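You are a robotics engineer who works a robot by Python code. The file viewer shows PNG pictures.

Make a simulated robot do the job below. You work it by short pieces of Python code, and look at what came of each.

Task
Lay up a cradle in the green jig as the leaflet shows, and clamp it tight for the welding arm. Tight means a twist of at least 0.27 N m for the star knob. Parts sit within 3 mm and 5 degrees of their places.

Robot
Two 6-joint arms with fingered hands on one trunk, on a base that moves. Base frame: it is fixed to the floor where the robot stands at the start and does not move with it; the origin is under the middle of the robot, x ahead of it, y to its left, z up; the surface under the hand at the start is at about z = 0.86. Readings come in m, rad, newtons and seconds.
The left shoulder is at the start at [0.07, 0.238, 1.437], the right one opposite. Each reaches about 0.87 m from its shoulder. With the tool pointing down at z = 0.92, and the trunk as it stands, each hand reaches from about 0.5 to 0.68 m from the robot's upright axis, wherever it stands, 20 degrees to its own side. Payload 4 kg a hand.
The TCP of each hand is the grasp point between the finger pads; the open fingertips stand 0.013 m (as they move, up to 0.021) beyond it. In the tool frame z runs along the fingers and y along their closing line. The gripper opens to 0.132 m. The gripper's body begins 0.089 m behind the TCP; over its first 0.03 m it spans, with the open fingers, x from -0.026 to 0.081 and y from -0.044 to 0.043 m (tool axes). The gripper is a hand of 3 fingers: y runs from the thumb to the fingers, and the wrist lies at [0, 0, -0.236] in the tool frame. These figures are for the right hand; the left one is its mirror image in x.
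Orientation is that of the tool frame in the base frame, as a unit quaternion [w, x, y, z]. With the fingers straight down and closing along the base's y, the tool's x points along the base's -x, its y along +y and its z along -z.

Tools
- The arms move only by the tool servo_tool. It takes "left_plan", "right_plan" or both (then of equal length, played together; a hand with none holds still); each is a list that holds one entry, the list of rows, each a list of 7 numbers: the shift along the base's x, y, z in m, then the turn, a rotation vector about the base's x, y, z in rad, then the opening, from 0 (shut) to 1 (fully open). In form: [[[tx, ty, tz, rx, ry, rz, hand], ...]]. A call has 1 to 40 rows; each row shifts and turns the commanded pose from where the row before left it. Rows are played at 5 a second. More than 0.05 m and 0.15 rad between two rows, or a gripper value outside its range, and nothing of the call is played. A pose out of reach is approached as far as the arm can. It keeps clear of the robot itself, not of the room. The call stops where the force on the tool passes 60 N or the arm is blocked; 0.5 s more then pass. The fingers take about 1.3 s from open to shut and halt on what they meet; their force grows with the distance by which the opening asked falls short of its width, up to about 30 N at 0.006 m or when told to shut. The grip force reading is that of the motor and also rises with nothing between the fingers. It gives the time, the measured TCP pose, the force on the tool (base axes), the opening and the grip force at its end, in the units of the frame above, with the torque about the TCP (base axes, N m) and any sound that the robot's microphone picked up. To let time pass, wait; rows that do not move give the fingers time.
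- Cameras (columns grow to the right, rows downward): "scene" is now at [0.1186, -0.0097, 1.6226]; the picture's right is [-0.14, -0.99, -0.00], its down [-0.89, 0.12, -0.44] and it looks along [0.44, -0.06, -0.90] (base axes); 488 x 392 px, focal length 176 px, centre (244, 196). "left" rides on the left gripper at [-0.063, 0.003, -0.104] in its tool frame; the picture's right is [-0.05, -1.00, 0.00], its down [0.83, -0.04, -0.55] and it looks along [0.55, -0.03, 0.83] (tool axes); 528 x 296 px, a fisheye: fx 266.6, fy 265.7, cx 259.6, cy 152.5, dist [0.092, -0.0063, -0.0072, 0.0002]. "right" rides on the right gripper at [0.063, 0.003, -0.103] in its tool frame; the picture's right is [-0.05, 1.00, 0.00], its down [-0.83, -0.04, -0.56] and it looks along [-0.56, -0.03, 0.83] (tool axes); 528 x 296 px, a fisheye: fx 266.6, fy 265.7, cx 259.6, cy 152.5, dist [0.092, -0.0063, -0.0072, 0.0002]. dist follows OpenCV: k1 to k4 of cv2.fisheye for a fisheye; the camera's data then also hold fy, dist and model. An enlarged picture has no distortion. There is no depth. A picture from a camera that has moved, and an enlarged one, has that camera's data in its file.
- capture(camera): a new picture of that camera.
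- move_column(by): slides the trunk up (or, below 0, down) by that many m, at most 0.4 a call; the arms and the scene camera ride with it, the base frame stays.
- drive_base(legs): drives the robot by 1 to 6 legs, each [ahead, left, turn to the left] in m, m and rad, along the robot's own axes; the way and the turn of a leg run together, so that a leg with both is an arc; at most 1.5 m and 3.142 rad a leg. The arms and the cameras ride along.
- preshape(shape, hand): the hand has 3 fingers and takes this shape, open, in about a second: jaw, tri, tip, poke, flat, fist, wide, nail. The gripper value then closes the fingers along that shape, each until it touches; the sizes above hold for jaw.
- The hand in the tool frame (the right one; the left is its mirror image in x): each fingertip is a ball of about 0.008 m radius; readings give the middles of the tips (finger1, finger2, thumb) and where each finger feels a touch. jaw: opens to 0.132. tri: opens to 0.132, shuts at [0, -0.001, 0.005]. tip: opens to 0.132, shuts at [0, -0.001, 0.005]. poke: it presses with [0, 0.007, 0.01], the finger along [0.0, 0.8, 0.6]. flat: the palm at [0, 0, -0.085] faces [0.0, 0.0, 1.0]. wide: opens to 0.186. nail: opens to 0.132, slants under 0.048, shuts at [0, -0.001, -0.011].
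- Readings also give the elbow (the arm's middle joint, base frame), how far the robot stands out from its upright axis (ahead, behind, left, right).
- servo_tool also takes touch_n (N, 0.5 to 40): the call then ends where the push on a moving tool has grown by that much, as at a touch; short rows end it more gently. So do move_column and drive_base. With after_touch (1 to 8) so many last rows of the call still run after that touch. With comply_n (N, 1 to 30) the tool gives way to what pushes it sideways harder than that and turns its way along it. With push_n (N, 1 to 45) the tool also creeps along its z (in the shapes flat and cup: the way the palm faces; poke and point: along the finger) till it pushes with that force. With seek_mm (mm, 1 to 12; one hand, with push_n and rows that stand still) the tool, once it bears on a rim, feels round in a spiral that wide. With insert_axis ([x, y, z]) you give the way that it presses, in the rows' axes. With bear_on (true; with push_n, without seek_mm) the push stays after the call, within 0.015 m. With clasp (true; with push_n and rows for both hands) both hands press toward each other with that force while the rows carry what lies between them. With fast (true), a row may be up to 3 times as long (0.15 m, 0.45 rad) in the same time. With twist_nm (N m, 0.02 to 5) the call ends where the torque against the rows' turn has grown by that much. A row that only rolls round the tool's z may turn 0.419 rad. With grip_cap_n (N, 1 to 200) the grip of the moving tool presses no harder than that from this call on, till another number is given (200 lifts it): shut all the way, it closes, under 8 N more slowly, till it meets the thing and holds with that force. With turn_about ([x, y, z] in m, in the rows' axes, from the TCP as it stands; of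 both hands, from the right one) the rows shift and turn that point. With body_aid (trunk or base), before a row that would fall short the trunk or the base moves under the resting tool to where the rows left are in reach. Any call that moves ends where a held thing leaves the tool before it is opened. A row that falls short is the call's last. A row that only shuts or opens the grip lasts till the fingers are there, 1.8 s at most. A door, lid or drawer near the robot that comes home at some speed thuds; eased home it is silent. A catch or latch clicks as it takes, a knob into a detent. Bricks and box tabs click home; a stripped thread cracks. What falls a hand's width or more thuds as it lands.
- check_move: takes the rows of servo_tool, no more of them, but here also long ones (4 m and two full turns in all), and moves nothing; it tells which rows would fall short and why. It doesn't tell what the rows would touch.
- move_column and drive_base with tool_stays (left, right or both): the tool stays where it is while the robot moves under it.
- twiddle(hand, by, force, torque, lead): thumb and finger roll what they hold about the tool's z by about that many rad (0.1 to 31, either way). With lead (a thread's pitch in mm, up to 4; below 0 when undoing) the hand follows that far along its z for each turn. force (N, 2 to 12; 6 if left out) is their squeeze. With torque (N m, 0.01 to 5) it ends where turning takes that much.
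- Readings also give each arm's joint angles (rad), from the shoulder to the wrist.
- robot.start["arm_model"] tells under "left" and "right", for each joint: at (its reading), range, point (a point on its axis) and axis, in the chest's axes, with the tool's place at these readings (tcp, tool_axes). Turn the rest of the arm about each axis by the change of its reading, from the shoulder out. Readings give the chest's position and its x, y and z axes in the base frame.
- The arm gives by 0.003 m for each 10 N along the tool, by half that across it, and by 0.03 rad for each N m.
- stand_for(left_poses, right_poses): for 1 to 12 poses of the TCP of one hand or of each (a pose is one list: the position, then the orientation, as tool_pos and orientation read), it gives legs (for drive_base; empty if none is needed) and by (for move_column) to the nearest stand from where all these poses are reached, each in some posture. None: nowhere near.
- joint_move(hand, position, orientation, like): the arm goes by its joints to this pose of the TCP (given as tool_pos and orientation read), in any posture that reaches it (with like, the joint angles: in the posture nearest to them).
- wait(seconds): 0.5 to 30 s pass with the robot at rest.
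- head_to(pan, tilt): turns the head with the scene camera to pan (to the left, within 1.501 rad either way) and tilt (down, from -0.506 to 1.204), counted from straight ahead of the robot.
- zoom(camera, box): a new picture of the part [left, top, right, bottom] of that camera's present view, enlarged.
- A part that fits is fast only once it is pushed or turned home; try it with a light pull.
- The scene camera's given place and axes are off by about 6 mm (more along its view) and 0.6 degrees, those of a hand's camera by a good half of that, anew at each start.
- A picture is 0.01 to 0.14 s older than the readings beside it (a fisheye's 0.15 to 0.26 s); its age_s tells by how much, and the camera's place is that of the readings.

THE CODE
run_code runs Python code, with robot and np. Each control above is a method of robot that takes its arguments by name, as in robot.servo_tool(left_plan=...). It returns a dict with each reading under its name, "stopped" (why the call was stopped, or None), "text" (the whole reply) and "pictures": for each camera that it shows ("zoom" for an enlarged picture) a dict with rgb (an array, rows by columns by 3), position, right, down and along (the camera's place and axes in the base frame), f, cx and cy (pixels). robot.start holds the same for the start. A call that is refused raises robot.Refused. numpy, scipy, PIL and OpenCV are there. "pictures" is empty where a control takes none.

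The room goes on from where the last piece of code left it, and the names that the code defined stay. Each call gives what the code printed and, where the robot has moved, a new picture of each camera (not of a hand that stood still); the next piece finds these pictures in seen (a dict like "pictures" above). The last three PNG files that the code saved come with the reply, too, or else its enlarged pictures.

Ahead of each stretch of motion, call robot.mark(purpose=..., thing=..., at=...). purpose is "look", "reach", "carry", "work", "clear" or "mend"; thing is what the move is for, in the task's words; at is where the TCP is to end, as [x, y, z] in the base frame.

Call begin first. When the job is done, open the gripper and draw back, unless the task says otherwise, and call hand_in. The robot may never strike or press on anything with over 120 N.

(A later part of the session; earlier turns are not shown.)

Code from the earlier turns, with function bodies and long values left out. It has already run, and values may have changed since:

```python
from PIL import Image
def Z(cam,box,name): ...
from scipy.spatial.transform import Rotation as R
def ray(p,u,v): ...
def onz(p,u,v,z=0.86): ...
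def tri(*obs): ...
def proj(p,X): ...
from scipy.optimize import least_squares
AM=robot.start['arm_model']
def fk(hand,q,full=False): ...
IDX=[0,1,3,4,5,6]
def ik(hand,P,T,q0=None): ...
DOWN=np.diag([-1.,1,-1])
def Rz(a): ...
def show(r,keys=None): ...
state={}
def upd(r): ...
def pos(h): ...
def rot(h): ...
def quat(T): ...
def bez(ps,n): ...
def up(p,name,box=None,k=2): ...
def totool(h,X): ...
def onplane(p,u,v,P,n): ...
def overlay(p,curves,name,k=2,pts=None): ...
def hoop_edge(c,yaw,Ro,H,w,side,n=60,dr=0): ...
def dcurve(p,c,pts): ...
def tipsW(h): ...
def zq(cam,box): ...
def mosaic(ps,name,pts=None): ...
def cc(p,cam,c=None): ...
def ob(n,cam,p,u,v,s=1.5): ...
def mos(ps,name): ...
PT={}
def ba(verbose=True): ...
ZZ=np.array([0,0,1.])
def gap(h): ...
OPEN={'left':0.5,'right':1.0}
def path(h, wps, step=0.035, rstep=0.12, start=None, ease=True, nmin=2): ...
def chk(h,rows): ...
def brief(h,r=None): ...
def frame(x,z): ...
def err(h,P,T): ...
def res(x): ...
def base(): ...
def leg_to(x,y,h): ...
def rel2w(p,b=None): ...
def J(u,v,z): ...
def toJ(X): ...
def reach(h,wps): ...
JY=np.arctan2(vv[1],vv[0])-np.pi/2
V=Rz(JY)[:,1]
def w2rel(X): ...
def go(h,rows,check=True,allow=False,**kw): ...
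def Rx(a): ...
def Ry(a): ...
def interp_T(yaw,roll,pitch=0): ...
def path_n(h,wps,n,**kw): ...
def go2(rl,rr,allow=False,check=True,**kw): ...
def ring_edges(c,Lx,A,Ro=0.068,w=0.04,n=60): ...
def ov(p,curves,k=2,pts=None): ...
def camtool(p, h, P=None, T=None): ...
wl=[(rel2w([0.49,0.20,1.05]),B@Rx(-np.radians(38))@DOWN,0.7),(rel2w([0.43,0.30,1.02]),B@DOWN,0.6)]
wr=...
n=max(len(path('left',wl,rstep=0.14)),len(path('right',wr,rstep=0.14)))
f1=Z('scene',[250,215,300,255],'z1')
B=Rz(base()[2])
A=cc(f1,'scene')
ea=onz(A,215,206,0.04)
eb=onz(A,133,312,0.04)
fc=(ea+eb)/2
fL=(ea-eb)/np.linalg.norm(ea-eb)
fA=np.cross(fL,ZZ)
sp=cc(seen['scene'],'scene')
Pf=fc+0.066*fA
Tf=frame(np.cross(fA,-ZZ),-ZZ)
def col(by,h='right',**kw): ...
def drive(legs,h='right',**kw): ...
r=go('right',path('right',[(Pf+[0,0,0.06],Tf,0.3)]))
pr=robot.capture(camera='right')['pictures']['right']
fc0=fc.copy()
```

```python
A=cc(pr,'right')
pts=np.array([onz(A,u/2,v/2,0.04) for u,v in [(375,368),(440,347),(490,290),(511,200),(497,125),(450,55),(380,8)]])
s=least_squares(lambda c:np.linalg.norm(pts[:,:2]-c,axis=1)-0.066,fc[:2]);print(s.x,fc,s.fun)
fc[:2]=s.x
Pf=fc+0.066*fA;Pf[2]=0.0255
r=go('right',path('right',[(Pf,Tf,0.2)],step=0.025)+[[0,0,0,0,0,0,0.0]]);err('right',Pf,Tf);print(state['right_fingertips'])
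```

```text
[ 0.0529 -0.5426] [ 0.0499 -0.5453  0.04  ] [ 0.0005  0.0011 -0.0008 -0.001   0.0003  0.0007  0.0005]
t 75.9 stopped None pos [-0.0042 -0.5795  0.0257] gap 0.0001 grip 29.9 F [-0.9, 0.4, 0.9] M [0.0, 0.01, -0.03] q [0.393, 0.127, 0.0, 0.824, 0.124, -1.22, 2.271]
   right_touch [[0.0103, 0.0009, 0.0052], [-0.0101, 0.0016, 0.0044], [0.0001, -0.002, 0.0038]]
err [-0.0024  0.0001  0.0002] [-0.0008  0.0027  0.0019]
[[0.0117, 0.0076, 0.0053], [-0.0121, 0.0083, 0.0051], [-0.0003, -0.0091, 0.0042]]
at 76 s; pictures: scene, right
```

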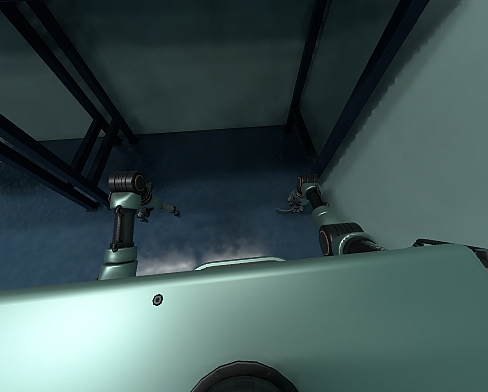

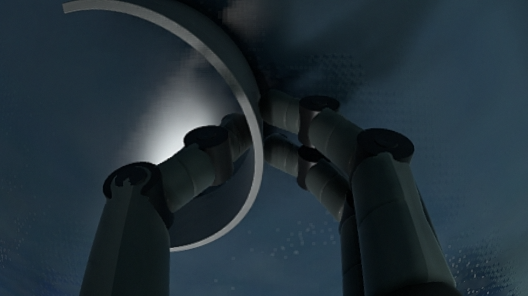

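```python
p0=robot.capture(camera='right')['pictures']['right']
r=go('right',[[0,0,0.006,0,0,0,0],[0,0,0.01,0,0,0,0],[0,0,0.01,0,0,0,0],[0,0,0.006,0,0,0,0]],check=False)
p1=robot.capture(camera='right')['pictures']['right']
r=upd(robot.wait(seconds=1.5));brief('right',r)
p2=robot.capture(camera='right')['pictures']['right']
Image.fromarray(np.clip(np.vstack([p['rgb'] for p in(p0,p1,p2)])*1.6,0,255).astype('uint8')).save('m1.png')
```

```text
t 77.1 stopped None pos [-0.0046 -0.5796  0.0577] gap 0.0001 grip 30.0 F [-0.6, 0.2, -2.3] M [0.0, 0.06, -0.01] q [0.337, 0.136, 0.0, 1.012, 0.129, -1.353, 2.29]
   right_touch [[0.0098, 0.0018, 0.0054], [-0.0122, 0.0044, 0.0048], [0.0, -0.0013, 0.0037]]
t 78.6 stopped None pos [-0.0042 -0.5798  0.0577] gap 0.0001 grip 29.8 F [-0.5, 0.0, -3.3] M [-0.05, 0.08, 0.03] q [0.337, 0.136, 0.0, 1.011, 0.129, -1.353, 2.29]
   left_mean force [0.19, 0.09, 0.04]
   right_mean force [-0.03, -0.03, -2.72]
   right_touch [[0.0102, 0.0015, 0.0057], [-0.0107, 0.0022, 0.0053], [-0.0001, -0.0014, 0.0046]]
at 79 s; pictures: scene, right, m1.png
```

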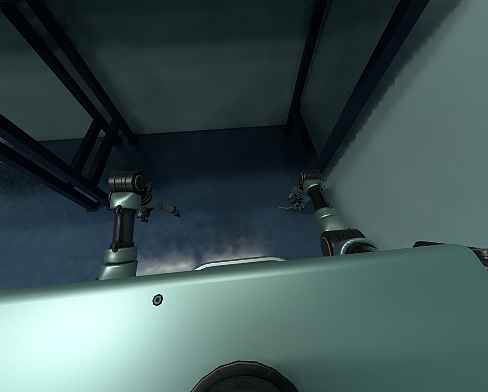

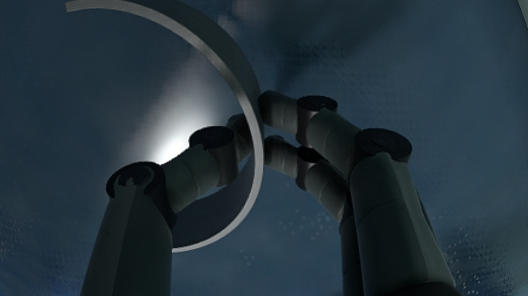

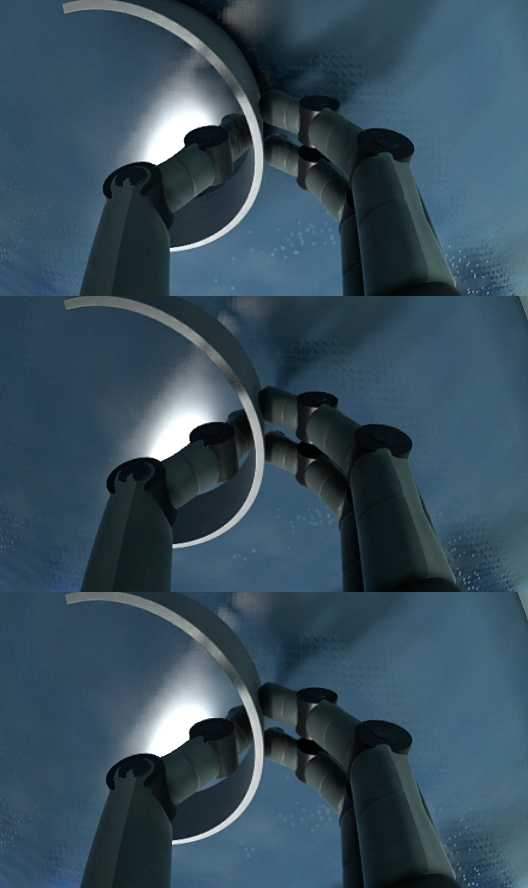

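```python
print(toJ(np.r_[base()[:2],0]))
q=state['right_joint angles']
T90=Rz(-np.pi/2)@DOWN
cz=1.13
for P_,pt,yw in [([0.44,-0.30,0.63],0,0),([0.47,-0.31,0.72],25,0),([0.50,-0.32,0.84],55,0),([0.53,-0.33,0.96],85,0),([0.64,-0.35,0.96],87,0),([0.64,-0.35,0.926],87,0)]:
    q,e=ik('right',np.array(P_)-[0,0,cz],Rz(np.radians(yw))@Ry(-np.radians(pt))@T90,q);print(P_,q,round(e,4),fk('right',q,True)[2][3]+[0,0,cz])
rows=path('right',[(rel2w([0.44,-0.30,0.17]),B@T90,0)],rstep=0.12);print(len(rows),chk('right',rows))
```

```text
[-0.7411 -0.0072  0.    ]
[0.44, -0.3, 0.63] [ 0.0945  0.2072  0.      1.7112  0.2126 -1.8053  0.0297] 0.0 [ 0.1264 -0.303   0.8215]
[0.47, -0.31, 0.72] [-0.0772  0.3985  0.      2.0965  0.3458 -1.5511  0.1962] 0.0 [ 0.074  -0.3614  0.834 ]
[0.5, -0.32, 0.84] [-0.2791  0.7811  0.      2.3592  0.2705 -1.0463  0.6152] 0.0 [ 0.0328 -0.4627  0.9037]
[0.53, -0.33, 0.96] [-0.3662  1.0043  0.      2.3913 -0.3641 -0.7026  1.2702] 0.0 [ 0.0329 -0.5074  0.9594]
[0.64, -0.35, 0.96] [ 0.0589  0.5634  0.      2.0164  0.1174 -0.5451  0.4605] 0.0 [ 0.1127 -0.4082  0.8622]
[0.64, -0.35, 0.926] [ 0.0197  0.5144  0.      1.9564  0.0842 -0.452   0.438 ] 0.0 [ 0.1023 -0.3947  0.8525]
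21 True
at 79 s; pictures: scene
```

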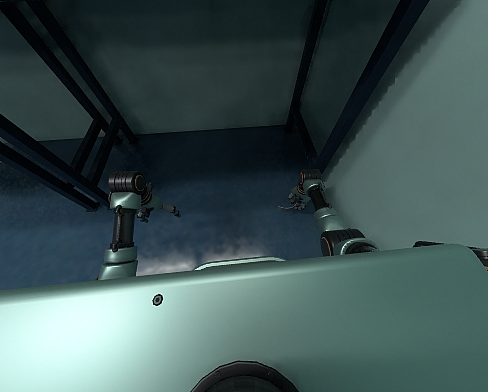

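```python
def sim(h,rows,cz=None,q=None,start=None,every=3):
    P,T=(w2rel(pos(h)),Rz(-base()[2])@rot(h)) if start is None else start
    cz=state['chest position'][2] if cz is None else cz;q=state[h+'_joint angles'] if q is None else q
    Bi=Rz(-base()[2]) if start is None else np.eye(3)
    for i,r_ in enumerate(rows):
        P=P+Bi@np.array(r_[:3]);T=R.from_rotvec(Bi@np.array(r_[3:6])).as_matrix()@T
        if i%every==every-1 or i==len(rows)-1:
            q,e=ik(h,P-[0.004,0,cz],T,q);pts=fk(h,q,True)[2]
            print(i,P,q,round(e,4),'elbow',pts[3]+[0,0,cz],'wrist',pts[5]+[0,0,cz])
for cz in (1.15,1.2):
    st=(np.array([0.45,-0.25,cz-0.51]),T90,0)
    wp=[([0.50,-0.27,0.80],Rz(np.radians(-8))@Ry(-np.radians(45))@T90,0),([0.535,-0.31,0.955],Rz(np.radians(-16))@Ry(-np.radians(80))@T90,0),([0.65,-0.345,0.95],Rz(np.radians(-18))@Ry(-np.radians(88))@T90,0)]
    rows=path('right',wp,start=st);print(cz,len(rows));sim('right',rows,cz,[0.09,0.05,0,1.7,0.05,-1.8,0.0],st[:2])
```

```text
1.15 17
2 [ 0.4687 -0.2539  0.693 ] [-0.0056  0.0464  0.      1.9551  0.019  -1.6705  0.0593] 0.0 elbow [ 0.0951 -0.2519  0.8305] wrist [ 0.3991 -0.2477  0.92  ]
5 [ 0.4901 -0.264   0.7637] [-0.1182  0.062   0.      2.1917 -0.0258 -1.4599  0.13  ] 0.0 elbow [ 0.059  -0.2569  0.8295] wrist [ 0.3495 -0.247   0.9557]
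8 [ 0.5087 -0.2785  0.8508] [-0.1802  0.0504  0.      2.3592 -0.1367 -1.24    0.1875] 0.0 elbow [ 0.0391 -0.2532  0.8304] wrist [ 0.3146 -0.243   0.9865]
11 [ 0.5262 -0.3023  0.9468] [-0.1695  0.0733  0.      2.4411 -0.2805 -1.0242  0.2897] 0.0 elbow [ 0.0426 -0.2605  0.8305] wrist [ 0.3024 -0.2442  1.0112]
14 [ 0.5893 -0.3294  0.954 ] [-0.0565  0.1437  0.      2.1956 -0.4268 -0.7588  0.4973] 0.0 elbow [ 0.079  -0.2829  0.8324] wrist [ 0.3605 -0.26    0.976 ]
16 [ 0.65  -0.345  0.95 ] [ 0.0997  0.1524  0.      1.9536 -0.5046 -0.6309  0.5888] 0.0 elbow [ 0.1283 -0.2857  0.8386] wrist [ 0.4214 -0.272   0.9583]
1.2 17
2 [ 0.4687 -0.2539  0.7196] [-0.0238  0.0431  0.      1.8986  0.0155 -1.5959  0.0577] 0.0 elbow [ 0.0893 -0.2509  0.8799] wrist [ 0.3991 -0.2477  0.9466]
5 [ 0.4901 -0.264   0.7711] [-0.1655  0.0529  0.      2.0943 -0.0353 -1.3153  0.1317] 0.0 elbow [ 0.0438 -0.254   0.88  ] wrist [ 0.3495 -0.247   0.9632]
8 [ 0.5087 -0.2785  0.8468] [-0.2596  0.04    0.      2.2411 -0.1583 -1.0442  0.2146] 0.0 elbow [ 0.0137 -0.2498  0.8834] wrist [ 0.3146 -0.243   0.9826]
11 [ 0.5262 -0.3023  0.9462] [-0.2647  0.0587  0.      2.3397 -0.3352 -0.835   0.3563] 0.0 elbow [ 0.0122 -0.2558  0.8839] wrist [ 0.3024 -0.2442  1.0106]
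14 [ 0.5893 -0.3294  0.954 ] [-0.1203  0.1209  0.      2.0899 -0.5419 -0.6066  0.6145] 0.0 elbow [ 0.0585 -0.2757  0.8812] wrist [ 0.3605 -0.26    0.976 ]
16 [ 0.65  -0.345  0.95 ] [ 0.0513  0.1329  0.      1.8459 -0.6607 -0.5008  0.7489] 0.0 elbow [ 0.1132 -0.2795  0.8851] wrist [ 0.4214 -0.272   0.9583]
at 79 s; pictures: none, as the robot has not moved
```

```python
Pset=rel2w([0.65,-0.345,0.93])
robot.mark(purpose="mend",thing="first hoop: stand it upright on the bench",at=list(Pset))
r=go('right',path('right',[(rel2w([0.45,-0.25,0.17]),B@T90,0)],rstep=0.12))
col(0.4);col(0.09)
wp=[(rel2w([0.49,-0.27,0.80]),B@Rz(np.radians(-8))@Ry(-np.radians(45))@T90,0),(rel2w([0.52,-0.305,0.96]),B@Rz(np.radians(-16))@Ry(-np.radians(80))@T90,0),(rel2w([0.65,-0.345,0.955]),B@Rz(np.radians(-18))@Ry(-np.radians(88))@T90,0)]
r=go('right',path('right',wp,step=0.03,rstep=0.1));print(state['stands out'],state['chest position'])
```

```text
t 83.2 stopped None pos [-0.0463 -0.5185  0.17  ] gap 0.0001 grip 30.3 F [0.6, 1.0, -2.8] M [-0.03, -0.06, -0.03] q [0.119, 0.054, 0.0, 1.672, 0.056, -1.799, 0.005]
   right_touch [[0.0095, 0.0019, 0.0051], [-0.0102, 0.0018, 0.005], [0.0008, -0.0009, 0.0044]]
t 88.6 stopped None pos [-0.0454 -0.5182  0.5704] gap 0.0001 grip 29.9 F [0.1, 0.5, -3.0] M [-0.02, -0.05, -0.01] q [0.119, 0.058, 0.0, 1.684, 0.059, -1.808, 0.009]
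   right_touch [[0.0097, 0.0018, 0.0054], [-0.0116, 0.002, 0.0051], [0.0001, -0.0007, 0.0038]]
t 90.3 stopped None pos [-0.0455 -0.5179  0.6596] gap 0.0001 grip 30.1 F [0.4, 0.0, -3.0] M [-0.02, -0.04, -0.02] q [0.119, 0.056, 0.0, 1.674, 0.058, -1.799, 0.009]
   right_touch [[0.0101, 0.002, 0.0046], [-0.0113, 0.0024, 0.0048], [0.0005, -0.0012, 0.0037]]
t 95.7 stopped None pos [ 0.131  -0.6478  0.9542] gap 0.0001 grip 29.9 F [0.0, -0.4, -1.7] M [0.05, 0.03, 0.01] q [0.073, 0.171, 0.0, 1.939, -0.541, -0.595, 0.654]
   right_touch [[0.0101, 0.0001, 0.0042], [-0.0112, 0.0012, 0.0033], [-0.0001, -0.002, 0.0038]]
[0.668, 0.26, 0.376, 0.374] [-0.44, -0.186, 1.1697]
at 96 s; pictures: scene, right, left
```

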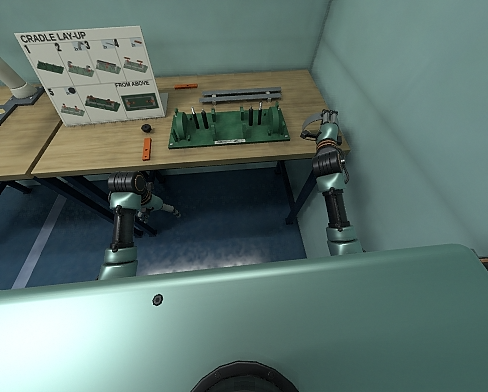

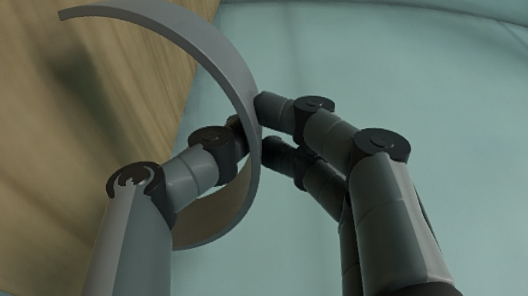

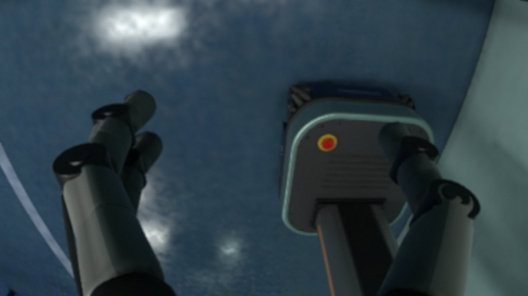

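```python
v1=Z('right',[40,0,280,140],'z1');v2=Z('right',[150,130,290,270],'z2');v3=Z('scene',[285,95,365,160],'z3')
```

```text
z1 (528, 528, 3) {'position': array([ 0.0705, -0.5442,  0.9624]), 'right': array([ 0.0015, -0.0641,  0.9979]), 'down': array([-0.8858, -0.4631, -0.0284]), 'along': array([ 0.4639, -0.8841, -0.0575]), 'f': 439.9, 'cx': 491.0, 'cy': 445.3, 'age_s': 0.203}
z2 (528, 528, 3) {'position': array([ 0.0705, -0.5442,  0.9624]), 'right': array([ 0.0015, -0.0641,  0.9979]), 'down': array([-0.8858, -0.4631, -0.0284]), 'along': array([ 0.4639, -0.8841, -0.0575]), 'f': 918.7, 'cx': 416.4, 'cy': 81.2, 'age_s': 0.203}
z3 (392, 488, 3) {'position': array([-0.3236, -0.2147,  1.3606]), 'right': array([-0.278 , -0.9606,  0.0002]), 'down': array([-0.8342,  0.2413, -0.4959]), 'along': array([ 0.4763, -0.138 , -0.8684]), 'f': 1064.1, 'cx': -244.5, 'cy': 609.1, 'age_s': 0.038}
at 96 s; pictures: z1.png, z2.png, z3.png
```

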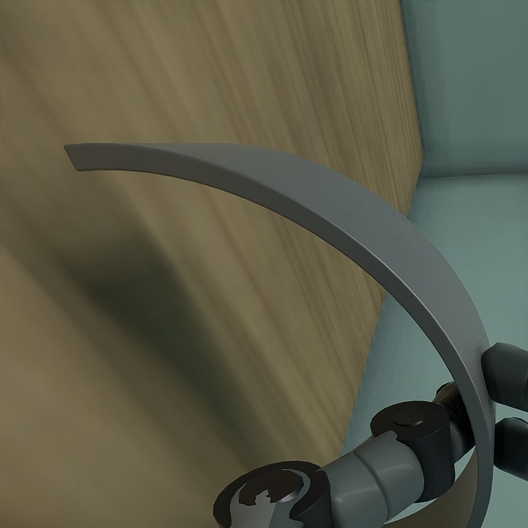

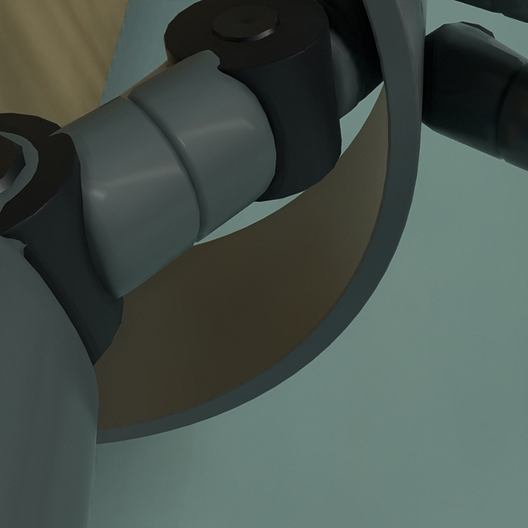

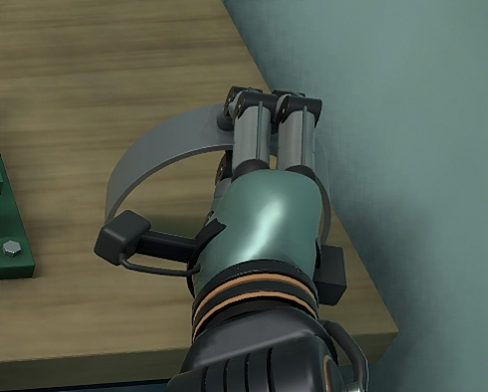

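```python
def ring(c,M,r_,w,n=80):
    a=np.linspace(-np.pi/2,np.pi/2,n)
    return np.array(c)+r_*(np.outer(np.sin(a),M[:,0])+np.outer(np.cos(a),M[:,2]))+w*M[:,1]
T=rot('right');M0=np.array([T[:,0],-T[:,2],T[:,1]]).T;print(np.linalg.det(M0))
c0=pos('right')+T@[0,-0.066,0.0045]
A1,A2=cc(v1,'right'),cc(v2,'right')
def res(x):
    c=c0+x[:3];M=R.from_rotvec(x[3:]).as_matrix()@M0
    ni,no,fi=ring(c,M,0.064,0.02),ring(c,M,0.068,0.02),ring(c,M,0.064,-0.02)
    o=list(dcurve(A1,ni,[(120,170),(200,184),(300,224),(380,280),(440,355),(470,425)]))
    o+=list(proj(A1,ni[-1])[0]-[76,171])+list(proj(A1,no[-1])[0]-[65,146])
    o+=list(dcurve(A2,no,[(110,443),(220,411),(320,352),(390,270),(419,170)])/2)
    o+=list(dcurve(A2,fi,[(220,237),(290,209),(360,130)])/2)
    return np.r_[o,x[:3]/0.004]
s=least_squares(res,np.zeros(6));print(s.x,np.round(s.fun,1))
c=c0+s.x[:3];M=R.from_rotvec(s.x[3:]).as_matrix()@M0;print('centre',c,toJ(c),'axes',M)
overlay(cc(v3,'scene'),[ring(c,M,0.068,w_) for w_ in(.02,-.02)],'o1')
```

```text
1.0000000000000002
[ 0.0017 -0.0056  0.002  -0.0772 -0.0056  0.0009] [-0.1  1.8  0.2 -1.9  0.3  1.2  1.8  1.3 -1.5 -0.5 -0.3  1.6  1.  -1.3 -0.6  0.3 -2.5  0.9  0.4 -1.4  0.5]
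centre [ 0.1349 -0.6541  0.89  ] [-0.0848 -0.3551  0.89  ] axes [[ 0.4782 -0.878   0.02  ]
 [ 0.8763  0.4785  0.0562]
 [-0.0589 -0.0093  0.9982]]
at 96 s; pictures: o1.png
```

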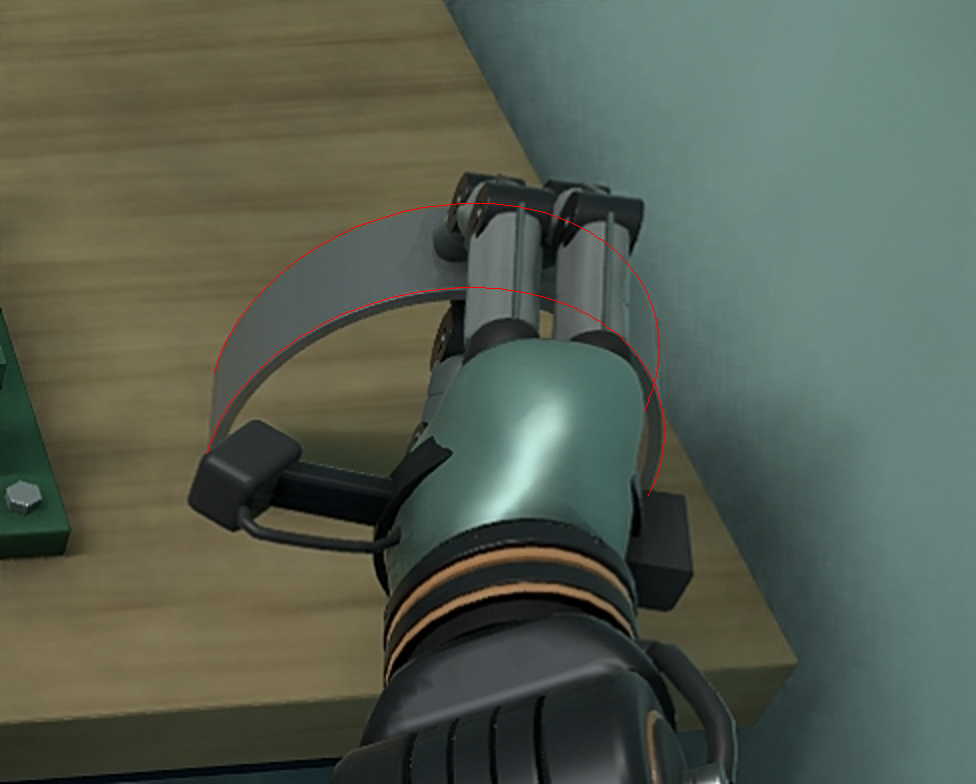

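```python
Rl=R.from_rotvec(np.cross(M[:,2],ZZ)).as_matrix()
Tn=Rl@rot('right');off=Rl@(c-pos('right'));cn=c+0.008*V;cn[2]=0.868
r=go('right',path('right',[(cn-off,Tn,0)],step=0.012))
r=go('right',[[0,0,-0.002,0,0,0,0]]*8,check=False,allow=True,touch_n=3.5)
hc=pos('right')+off;hM=Rl@M;print(hc)
```

```text
t 96.6 stopped None pos [ 0.1298 -0.6457  0.9337] gap 0.0001 grip 29.6 F [0.3, -0.5, -3.3] M [-0.03, 0.02, 0.01] q [0.051, 0.148, 0.0, 1.901, -0.597, -0.548, 0.754]
   right_touch [[0.0099, 0.0006, 0.0039], [-0.0107, 0.0006, 0.0044], [0.0005, -0.0038, 0.0043]]
t 98.4 stopped stopped in row 7 (right hand): the force on the tool changed by as much as was asked; the commanded pose now lies on the row's line, as far along as the tool got pos [ 0.1315 -0.6433  0.927 ] gap 0.0001 grip 29.4 F [0.6, -0.3, 0.6] M [0.0, -0.02, -0.02] q [0.049, 0.14, 0.0, 1.878, -0.627, -0.525, 0.777]
   right_touch [[0.0107, -0.0002, 0.0042], [-0.0112, 0.0011, 0.004], [0.0, -0.0016, 0.0034]]
   stopped in row 7 (right hand) the force on the tool changed by as much as was asked; the commanded pose now lies on the row's line, as far along as the tool got
[ 0.1367 -0.646   0.8627]
at 98 s; pictures: scene, right
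```

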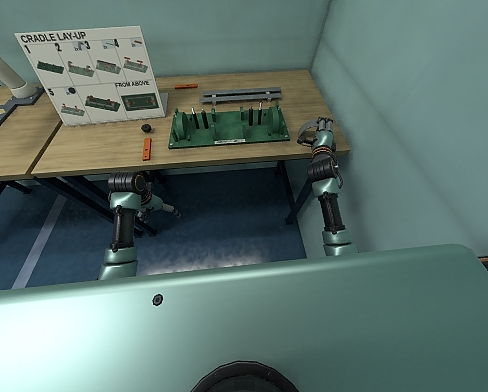

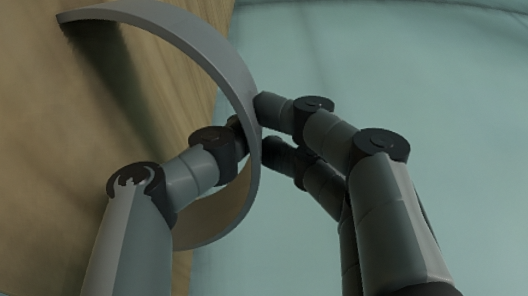

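```python
T=rot('right');zb=-T[:,2].copy();zb[2]=0;zb/=np.linalg.norm(zb)
robot.mark(purpose="mend",thing="first hoop: let go to grip it across its feet",at=list(pos('right')+0.05*zb))
r=go('right',[[0,0,0,0,0,0,0.14],list(0.012*zb)+[0,0,0,0.14],list(0.025*zb)+[0,0,0,0.14],list(0.018*zb)+[0,0,0,0.14]],check=False)
ph=robot.capture(camera='right')['pictures']['right']
v3=Z('scene',[280,100,360,165],'z3')
hc[2]=0.86
overlay(cc(ph,'right'),[ring(hc,hM,0.068,w_) for w_ in(.02,-.02)],'o1')
```

```text
t 100.5 stopped None pos [ 0.0828 -0.6178  0.927 ] gap 0.018 grip 0.1 F [0.1, -0.6, 0.7] M [-0.03, 0.01, -0.02] q [-0.112, 0.096, 0.0, 2.054, -0.654, -0.541, 0.757]
z3 (392, 488, 3) {'position': array([-0.3246, -0.2143,  1.3607]), 'right': array([-0.2779, -0.9606,  0.0003]), 'down': array([-0.8338,  0.2411, -0.4966]), 'along': array([ 0.4769, -0.1382, -0.868 ]), 'f': 1064.1, 'cx': -214.3, 'cy': 579.0, 'age_s': 0.048}
at 101 s; pictures: scene, right, z3.png, o1.png
```

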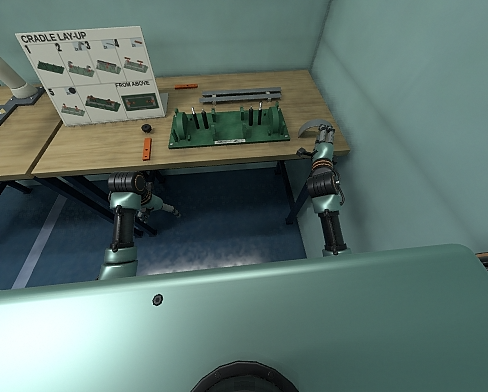

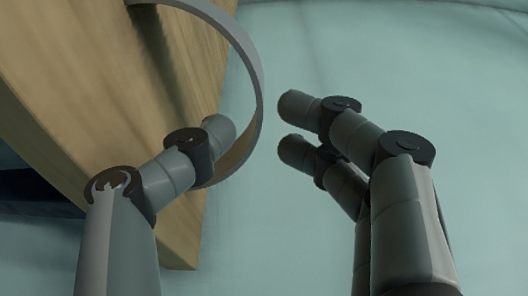

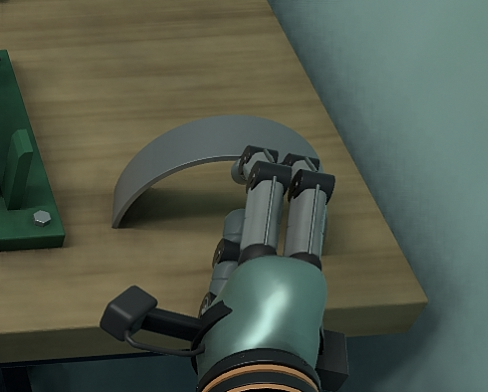

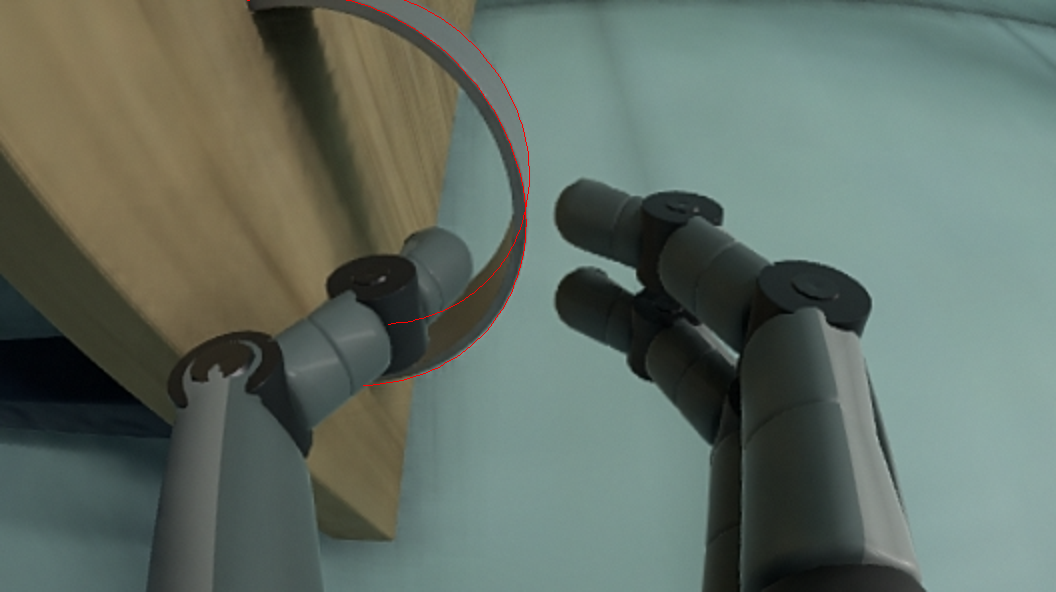

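```python
hL=hM[:,0].copy();hL[2]=0;hL/=np.linalg.norm(hL)
Tg=frame(np.cross(hL,-ZZ),-ZZ);Pg=hc+0.003*Tg[:,0];Pg[2]=0.876
robot.mark(purpose="reach",thing="first hoop, across its feet",at=list(Pg))
col(0.26)
st=J(-0.55,0,0);drive([leg_to(st[0],st[1],JY)])
r=upd(robot.preshape(shape='wide',hand='right'));OPEN['right']=1.0
B=Rz(base()[2])
Pa=Pg+[0,0,0.075]
rows=path('right',[(Pa+[0,0,0.05],Tg,0.85),(Pa,Tg,0.84)],rstep=0.14);sim('right',rows)
print(chk('right',rows))
```

```text
t 104.3 stopped None pos [ 0.0833 -0.6185  1.1861] gap 0.018 grip 0.1 F [0.7, 0.8, -0.3] M [0.02, 0.01, -0.01] q [-0.112, 0.096, 0.0, 2.056, -0.654, -0.541, 0.754]
t 106.5 stopped None pos [ 0.2749 -0.651   1.1858] gap 0.018 grip 0.0 F [0.6, -0.2, 1.0] M [-0.01, -0.01, 0.0] q [-0.112, 0.096, 0.0, 2.058, -0.653, -0.543, 0.754]
base [-0.2489 -0.2151 -0.187 ]
2 [ 0.5535 -0.3355  1.1806] [-0.2371  0.489   0.      2.2527 -0.1585 -0.758   0.5196] 0.0 elbow [ 0.0295 -0.3876  1.1479] wrist [ 0.3221 -0.3051  1.2374]
5 [ 0.5148 -0.3416  1.1589] [-0.3867  1.1391  0.      2.3268  0.2007 -0.7855  0.6735] 0.0 elbow [ 0.0436 -0.528   1.2946] wrist [ 0.306  -0.3513  1.2764]
8 [ 0.4855 -0.3462  1.1235] [-0.4804  1.5711  0.      2.2692  0.6078 -0.646   0.5135] 0.0008 elbow [ 0.0927 -0.5574  1.4165] wrist [ 0.3244 -0.3776  1.2964]
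11 [ 0.466  -0.3493  1.077 ] [-0.7644  2.2119  0.      2.1219  0.8702 -0.2971  0.5389] 0.0 elbow [ 0.2201 -0.4937  1.5482] wrist [ 0.3683 -0.3819  1.2914]
14 [ 0.4569 -0.3508  1.0216] [-1.0008  2.5656  0.      1.9017  2.0408 -0.2137 -0.5991] 0.0089 elbow [ 0.3083 -0.4114  1.5506] wrist [ 0.4229 -0.3712  1.258 ]
17 [ 0.4563 -0.3509  0.951 ] [-1.1519  2.5656  0.      1.806   2.1951 -0.1828 -0.8581] 0.0465 elbow [ 0.3236 -0.4114  1.5128] wrist [ 0.418  -0.3874  1.2113]
right hand would fall short: row 15, 16, 17, 18 (row 15: joint 2 at its end (1 is at the shoulder); short by 0.009 m and 0.07 rad; another posture of the arm reaches the last pose; with body_aid the robot looks for a place from which the rows are in reach)
right fingertips at the last pose, as now bent (base frame): [[0.173, -0.552, 0.963], [0.194, -0.563, 0.963], [0.086, -0.735, 0.966]]
False
at 108 s; pictures: scene, right, left
```

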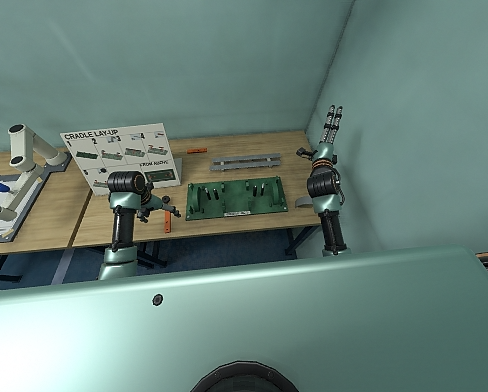

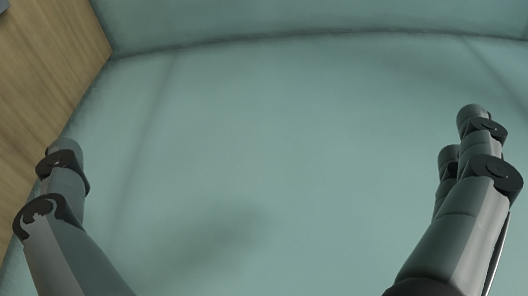

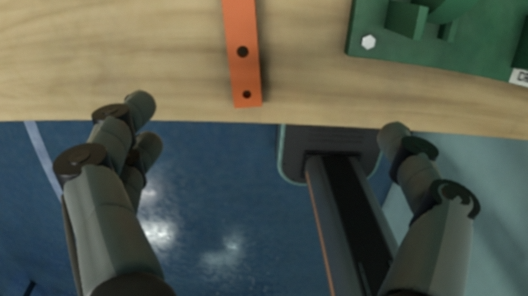

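```python
def rodr(a,t):
    K=np.array([[0,-a[2],a[1]],[a[2],0,-a[0]],[-a[1],a[0],0]]);return np.eye(3)+np.sin(t)*K+(1-np.cos(t))*K@K
AX={h:[np.array(a)/max(np.linalg.norm(a),1e-9) for a in AM[h]['axis']] for h in AM}
TA={h:R.from_matrix(np.array(AM[h]['tool_axes']).T).as_matrix() for h in AM}
def fk2(h,q):
    m=AM[h];Rm=np.eye(3);t=np.zeros(3);pts=[];axs=[]
    for i in IDX:
        p=np.array(m['point'][i]);pts.append(Rm@p+t);axs.append(Rm@AX[h][i])
        Ri=rodr(AX[h][i],q[i]-m['at'][i]);t=Rm@(p-Ri@p)+t;Rm=Rm@Ri
    return Rm@np.array(m['tcp'])+t,Rm@TA[h],np.array(pts),np.array(axs)
def ik2(h,P,T,q):
    q=np.array(q,float);rg=np.array(AM[h]['range'])
    for it in range(40):
        p,t,pts,axs=fk2(h,q);e=np.r_[P-p,0.3*R.from_matrix(T@t.T).as_rotvec()]
        if np.linalg.norm(e)<1e-5:break
        Jm=np.vstack([np.cross(axs,p-pts).T,0.3*axs.T]);dq=np.linalg.solve(Jm.T@Jm+1e-5*np.eye(6),Jm.T@e)
        q[IDX]+=dq*min(1,0.3/np.abs(dq).max());q=np.clip(q,rg[:,0],rg[:,1])
    return q,np.linalg.norm(e)
def chest(): return np.array(state['chest position']),Rz(base()[2])
NAT={'right':[0.2,0.1,0,1.5,0.1,-1.7,-1.5],'left':[0.2,0.1,0,1.5,0.1,-1.7,1.5]}
def qfor(h,P,T,seed=None,q6=None):
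    C,Bc=chest();s=np.array(NAT[h] if seed is None else seed,float)
    if q6 is not None:s[6]=q6
    return ik2(h,Bc.T@(np.array(P)-C),Bc.T@T,s)
def jw(h,P,T,q6=None,n=5,q0=None,o=None):
    # waypoints along a joint-space line to the pose
    C,Bc=chest();q1,e=qfor(h,P,T,q6=q6);assert e<2e-3,(q1,e)
    q0=np.array(state[h+'_joint angles']) if q0 is None else q0;out=[]
    for s in np.linspace(0,1,n+1)[1:-1]:
        p,t,_,_=fk2(h,q0+(q1-q0)*s);out.append((C+Bc@p,Bc@t,None if o is None else OPEN[h]+(o-OPEN[h])*s))
    return out+[(np.array(P),T,o)]
def sim(h,rows,verbose=True,every=3):
    C,Bc=chest();P,T=pos(h),rot(h);q=np.array(state[h+'_joint angles']);worst=1;em=0
    for i,r_ in enumerate(rows):
        P=P+np.array(r_[:3]);T=R.from_rotvec(r_[3:6]).as_matrix()@T
        q,e=ik2(h,Bc.T@(P-C),Bc.T@T,q);pts=fk2(h,q)[2];el=toJ(C+Bc@pts[2]);wr=toJ(C+Bc@pts[4]);em=max(em,e)
        worst=min(worst,el[1]+0.475,wr[1]+0.475)
        if verbose and(i%every==every-1 or i==len(rows)-1): print(i,'J',toJ(P),q[IDX].round(2),round(e,4),'elbow',el.round(3),'wrist',wr.round(3))
    return worst,em
def go(h,rows,check=True,allow=False,**kw):
    if check:
        if not chk(h,rows): raise Exception('out of reach')
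        w_,e_=sim(h,rows,False)
        if w_<0.075: sim(h,rows);raise Exception('wall')
    r=upd(robot.servo_tool(**{h+'_plan':[rows]},**kw));OPEN[h]=rows[-1][6];brief(h,r)
    if r['stopped'] and not allow: raise Exception('stopped')
    return r
wp=jw('right',Pa+[0,0,0.03],Tg,o=0.85)+[(Pa,Tg,0.84)]
rows=path('right',wp,rstep=0.14);print(sim('right',rows),chk('right',rows))
```

```text
2 J [ 0.0503 -0.3476  1.1326] [-0.07  0.16  2.   -0.46 -0.77  0.42] 0.0 elbow [-0.467 -0.284  1.112] wrist [-0.162 -0.267  1.197]
5 J [ 0.04   -0.36    1.0729] [-0.01  0.21  1.94 -0.26 -1.02  0.06] 0.0 elbow [-0.45  -0.301  1.116] wrist [-0.145 -0.282  1.198]
8 J [ 0.017  -0.3618  1.0256] [ 0.03  0.26  1.89 -0.07 -1.26 -0.29] 0.0 elbow [-0.435 -0.317  1.122] wrist [-0.129 -0.298  1.2  ]
11 J [-0.015  -0.3582  0.9938] [ 0.08  0.32  1.83  0.12 -1.48 -0.61] 0.0 elbow [-0.421 -0.333  1.129] wrist [-0.114 -0.316  1.204]
14 J [-0.0561 -0.3509  0.983 ] [ 0.12  0.37  1.8   0.29 -1.71 -0.92] 0.0 elbow [-0.41  -0.348  1.137] wrist [-0.104 -0.332  1.214]
17 J [-0.0875 -0.3458  0.9723] [ 0.17  0.38  1.71  0.39 -1.87 -1.2 ] 0.0 elbow [-0.397 -0.352  1.142] wrist [-0.087 -0.346  1.209]
18 J [-0.0875 -0.3458  0.951 ] [ 0.15  0.36  1.67  0.37 -1.81 -1.22] 0.0 elbow [-0.401 -0.347  1.138] wrist [-0.087 -0.346  1.187]
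(np.float64(0.11825480975443764), np.float64(9.341256095016445e-06)) True
at 108 s; pictures: scene
```

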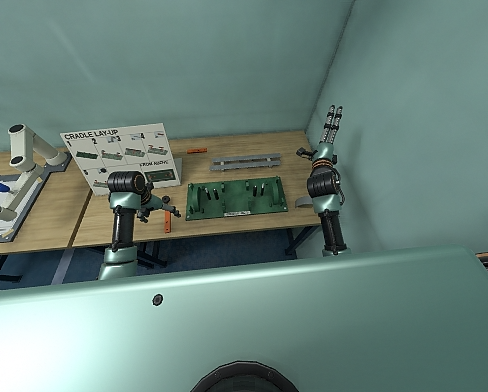

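```python
r=go('right',rows);err('right',Pa,Tg)
ph=robot.capture(camera='right')['pictures']['right']
hM=np.array([hL,np.cross(ZZ,hL),ZZ]).T
overlay(cc(ph,'right'),[ring(hc,hM,0.068,w_) for w_ in(.02,-.02)],'o1',pts=tipsW('right'))
```

```text
t 111.7 stopped None pos [ 0.135  -0.6453  0.9496] gap 0.1573 grip 0.0 F [0.1, -0.6, 0.2] M [-0.02, 0.03, -0.02] q [0.147, 0.37, 0.0, 1.676, 0.384, -1.812, -1.22]
err [ 0.0009 -0.0007 -0.0014] [ 0.0058 -0.0015  0.002 ]
at 112 s; pictures: scene, right, o1.png
```

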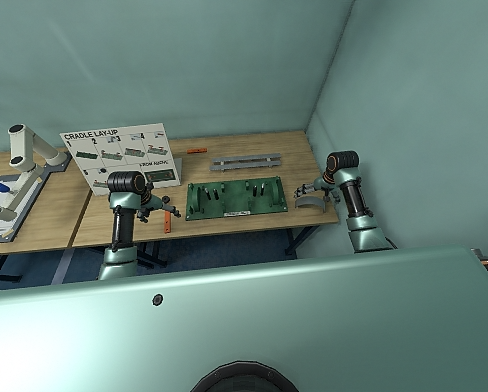

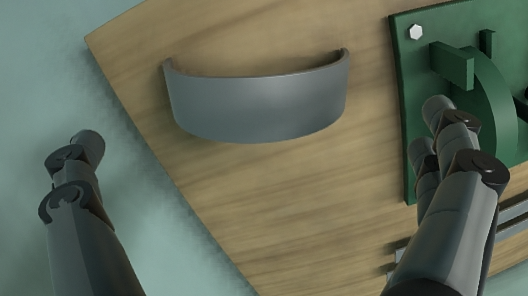

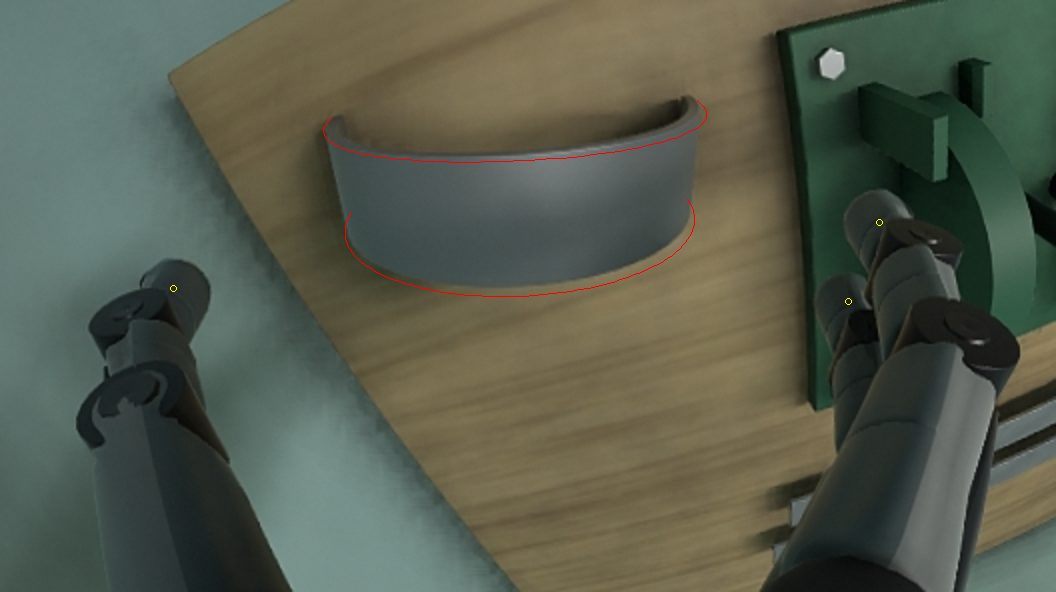

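```python
v1=zq('right',[150,30,365,160]);v2=zq('right',[380,0,528,130]);v3=zq('scene',[286,180,336,220])
mos([v1,v2],'m1');mos([v3],'m2')
print(proj(cc(v2,'right'),PT['boltNR']))
```

```text
[[109.5779 251.7142]]
at 112 s; pictures: m1.png, m2.png
```

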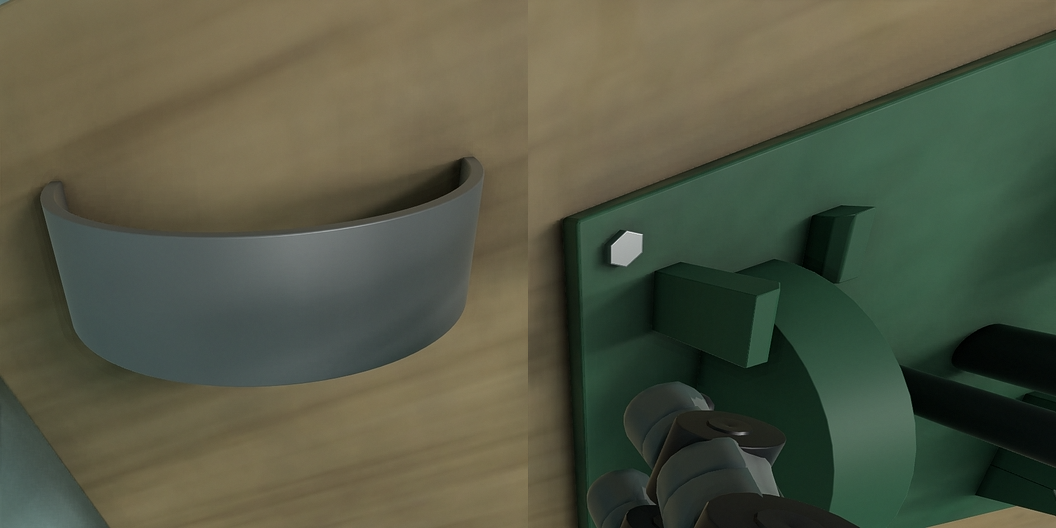

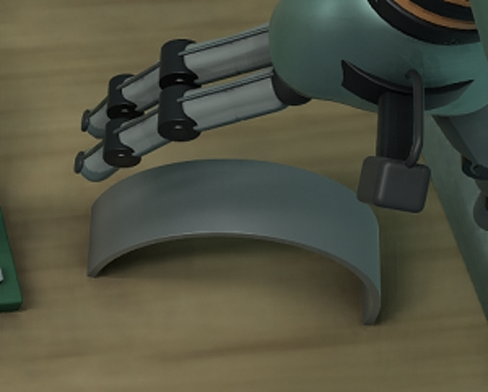

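```python
ob('boltNR','right',v2,99,249)
def Myaw(a): return Rz(a)
y0=np.arctan2(hL[1],hL[0]);A=cc(v1,'right')
def res(x):
    c=np.array([x[0],x[1],x[3]]);M=Myaw(x[2]);N=ring(c,M,x[4],0.02);Fa=ring(c,M,x[4],-0.02)
    o=list(dcurve(A,N,[(42,202),(70,221),(150,234),(250,237),(350,229),(440,205),(480,183)]))
    o+=list(dcurve(A,Fa,[(80,338),(130,369),(250,387),(370,371),(450,333)]))
    o+=list(proj(A,ring(c,M,x[4]-0.002,0.02)[0])[0]-[55,181])+list(proj(A,ring(c,M,x[4]-0.002,0.02)[-1])[0]-[469,157])
    return np.r_[o,(x[3]-0.8605)/0.002]
s=least_squares(res,[hc[0],hc[1],y0,0.86,0.068]);print(s.x,hc,y0,np.round(s.fun,1))
A=cc(v3,'scene');print(onz(A,92,276,0.8605),onz(A,370,324,0.8605))
print(ring(np.r_[s.x[:2],0.86],Myaw(s.x[2]),0.066,0.02)[[-1,0]])
```

```text
[ 0.1364 -0.6464  1.0814  0.8556  0.0681] [ 0.1367 -0.646   0.86  ] 1.0715617443848027 [ 0.4 -0.3  1.  -0.6 -2.1  0.6  0.4  0.6  1.5  0.7  0.3 -1.1  1.8 -0.9  0.3  0.4 -2.5]
[ 0.1508 -0.5804  0.8605] [ 0.0893 -0.6984  0.8605]
[[ 0.1498 -0.5787  0.86  ]
 [ 0.0877 -0.6952  0.86  ]]
at 112 s; pictures: none, as the robot has not moved
```

```python
hy=1.078;hL=np.array([np.cos(hy),np.sin(hy),0]);hc=np.array([0.1366,-0.6462,0.8605])
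Tg=frame(np.cross(hL,-ZZ),-ZZ);Pg=hc+0.003*Tg[:,0];Pg[2]=0.8765
r=go('right',path('right',[(Pg,Tg,0.82)],step=0.025)+[[0,0,0,0,0,0,0.62]]);err('right',Pg,Tg);print(state['right_fingertips'])
p0=robot.capture(camera='right')['pictures']['right']
Hc_t=totool('right',hc);HM_t=rot('right').T@Myaw(hy);print(Hc_t,HM_t)
```

```text
t 114.1 stopped None pos [ 0.1319 -0.643   0.8781] gap 0.1269 grip 29.4 F [0.5, 1.0, 2.9] M [-0.02, 0.01, -0.01] q [0.126, 0.302, 0.0, 1.487, 0.298, -1.613, -1.286]
   right_touch [[0.0112, 0.0639, 0.0071], [-0.0115, 0.0643, 0.0072], [0.0003, -0.0685, 0.0042]]
err [-0.0021  0.0018  0.0016] [-0.0005 -0.0019 -0.0044]
[[0.0117, 0.0692, 0.0057], [-0.0115, 0.0686, 0.0063], [0.0003, -0.0755, 0.0044]]
[-0.0056 -0.0006  0.0176] [[ 0.0044  1.     -0.0019]
 [ 1.     -0.0044  0.0005]
 [ 0.0005 -0.0019 -1.    ]]
at 114 s; pictures: scene, right
```

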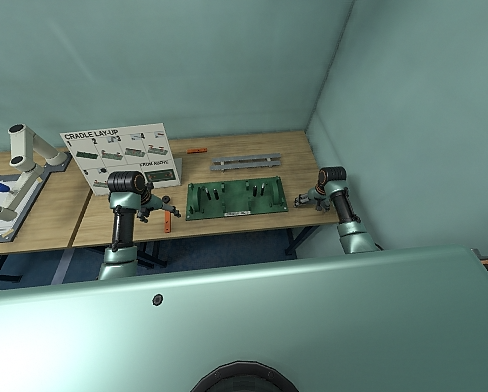

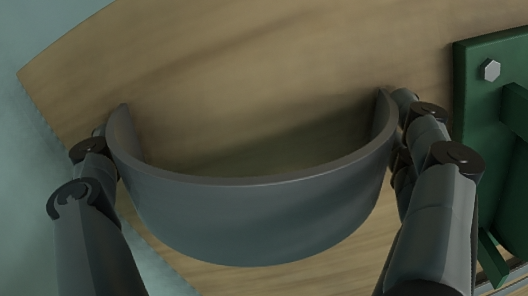

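```python
v1=zq('right',[85,75,215,205]);v2=zq('right',[330,65,460,195]);v3=zq('scene',[290,188,326,216])
A=cc(p0,'right')
def res(x):
    c=np.array([x[0],x[1],x[3]]);M=Myaw(x[2]);N=ring(c,M,0.068,0.02);Fa=ring(c,M,0.068,-0.02)
    o=list(dcurve(A,N,[(108,128),(130,161),(180,180),(250,186),(320,175),(380,143),(399,112)]))
    o+=list(dcurve(A,Fa,[(150,233),(200,260),(250,266),(300,260),(350,232)]))
    return np.r_[o,(x[3]-0.8605)/0.003]
s=least_squares(res,[hc[0],hc[1],hy,0.86]);print(s.x,np.round(s.fun,1),totool('right',np.r_[s.x[:2],s.x[3]]))
mos([v1,v2],'m1');mos([v3],'m2')
```

```text
[ 0.1372 -0.6483  1.0751  0.8608] [ 1.2  2.1  0.5 -1.5 -1.   2.6 -1.5 -2.1 -0.9  0.  -1.   1.6  0.1] [-0.0071 -0.0021  0.0173]
at 114 s; pictures: m1.png, m2.png
```

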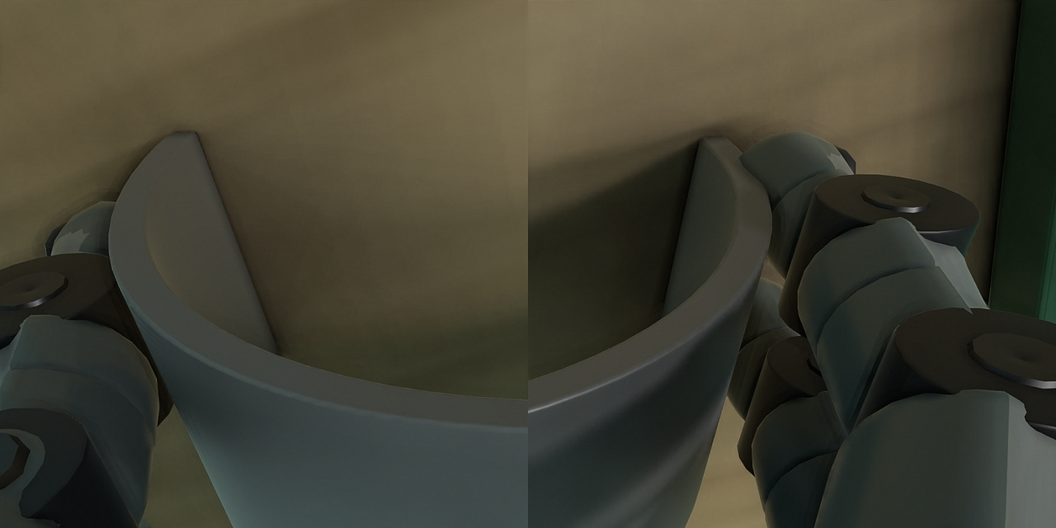

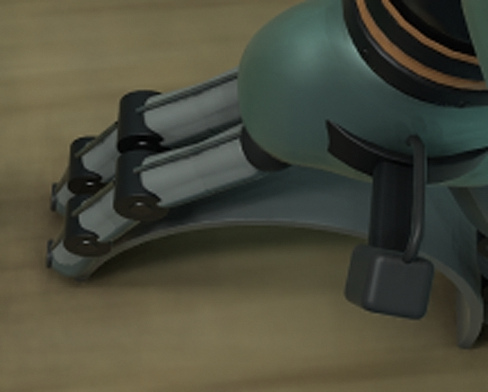

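```python
d=-0.0042*Tg[:,0]
r=go('right',[[0,0,0,0,0,0,0.76],list(d)+[0,0,0,0.76],[0,0,0,0,0,0,0.62]],check=False);print(state['right_fingertips'])
p0=robot.capture(camera='right')['pictures']['right']
v1=zq('right',[85,75,215,205]);v2=zq('right',[330,65,460,195]);mos([v1,v2],'m1')
```

```text
t 116.8 stopped None pos [ 0.1367 -0.6469  0.8782] gap 0.1278 grip 29.6 F [1.1, 0.9, 3.1] M [-0.12, 0.09, 0.04] q [0.143, 0.297, 0.0, 1.466, 0.286, -1.613, -1.292]
   right_touch [[0.0105, 0.0649, 0.0073], [-0.0118, 0.0651, 0.0058], [0.0001, -0.0682, 0.0026]]
[[0.0122, 0.0701, 0.0055], [-0.0119, 0.07, 0.0059], [-0.0004, -0.0739, 0.0042]]
at 117 s; pictures: scene, right, m1.png
```

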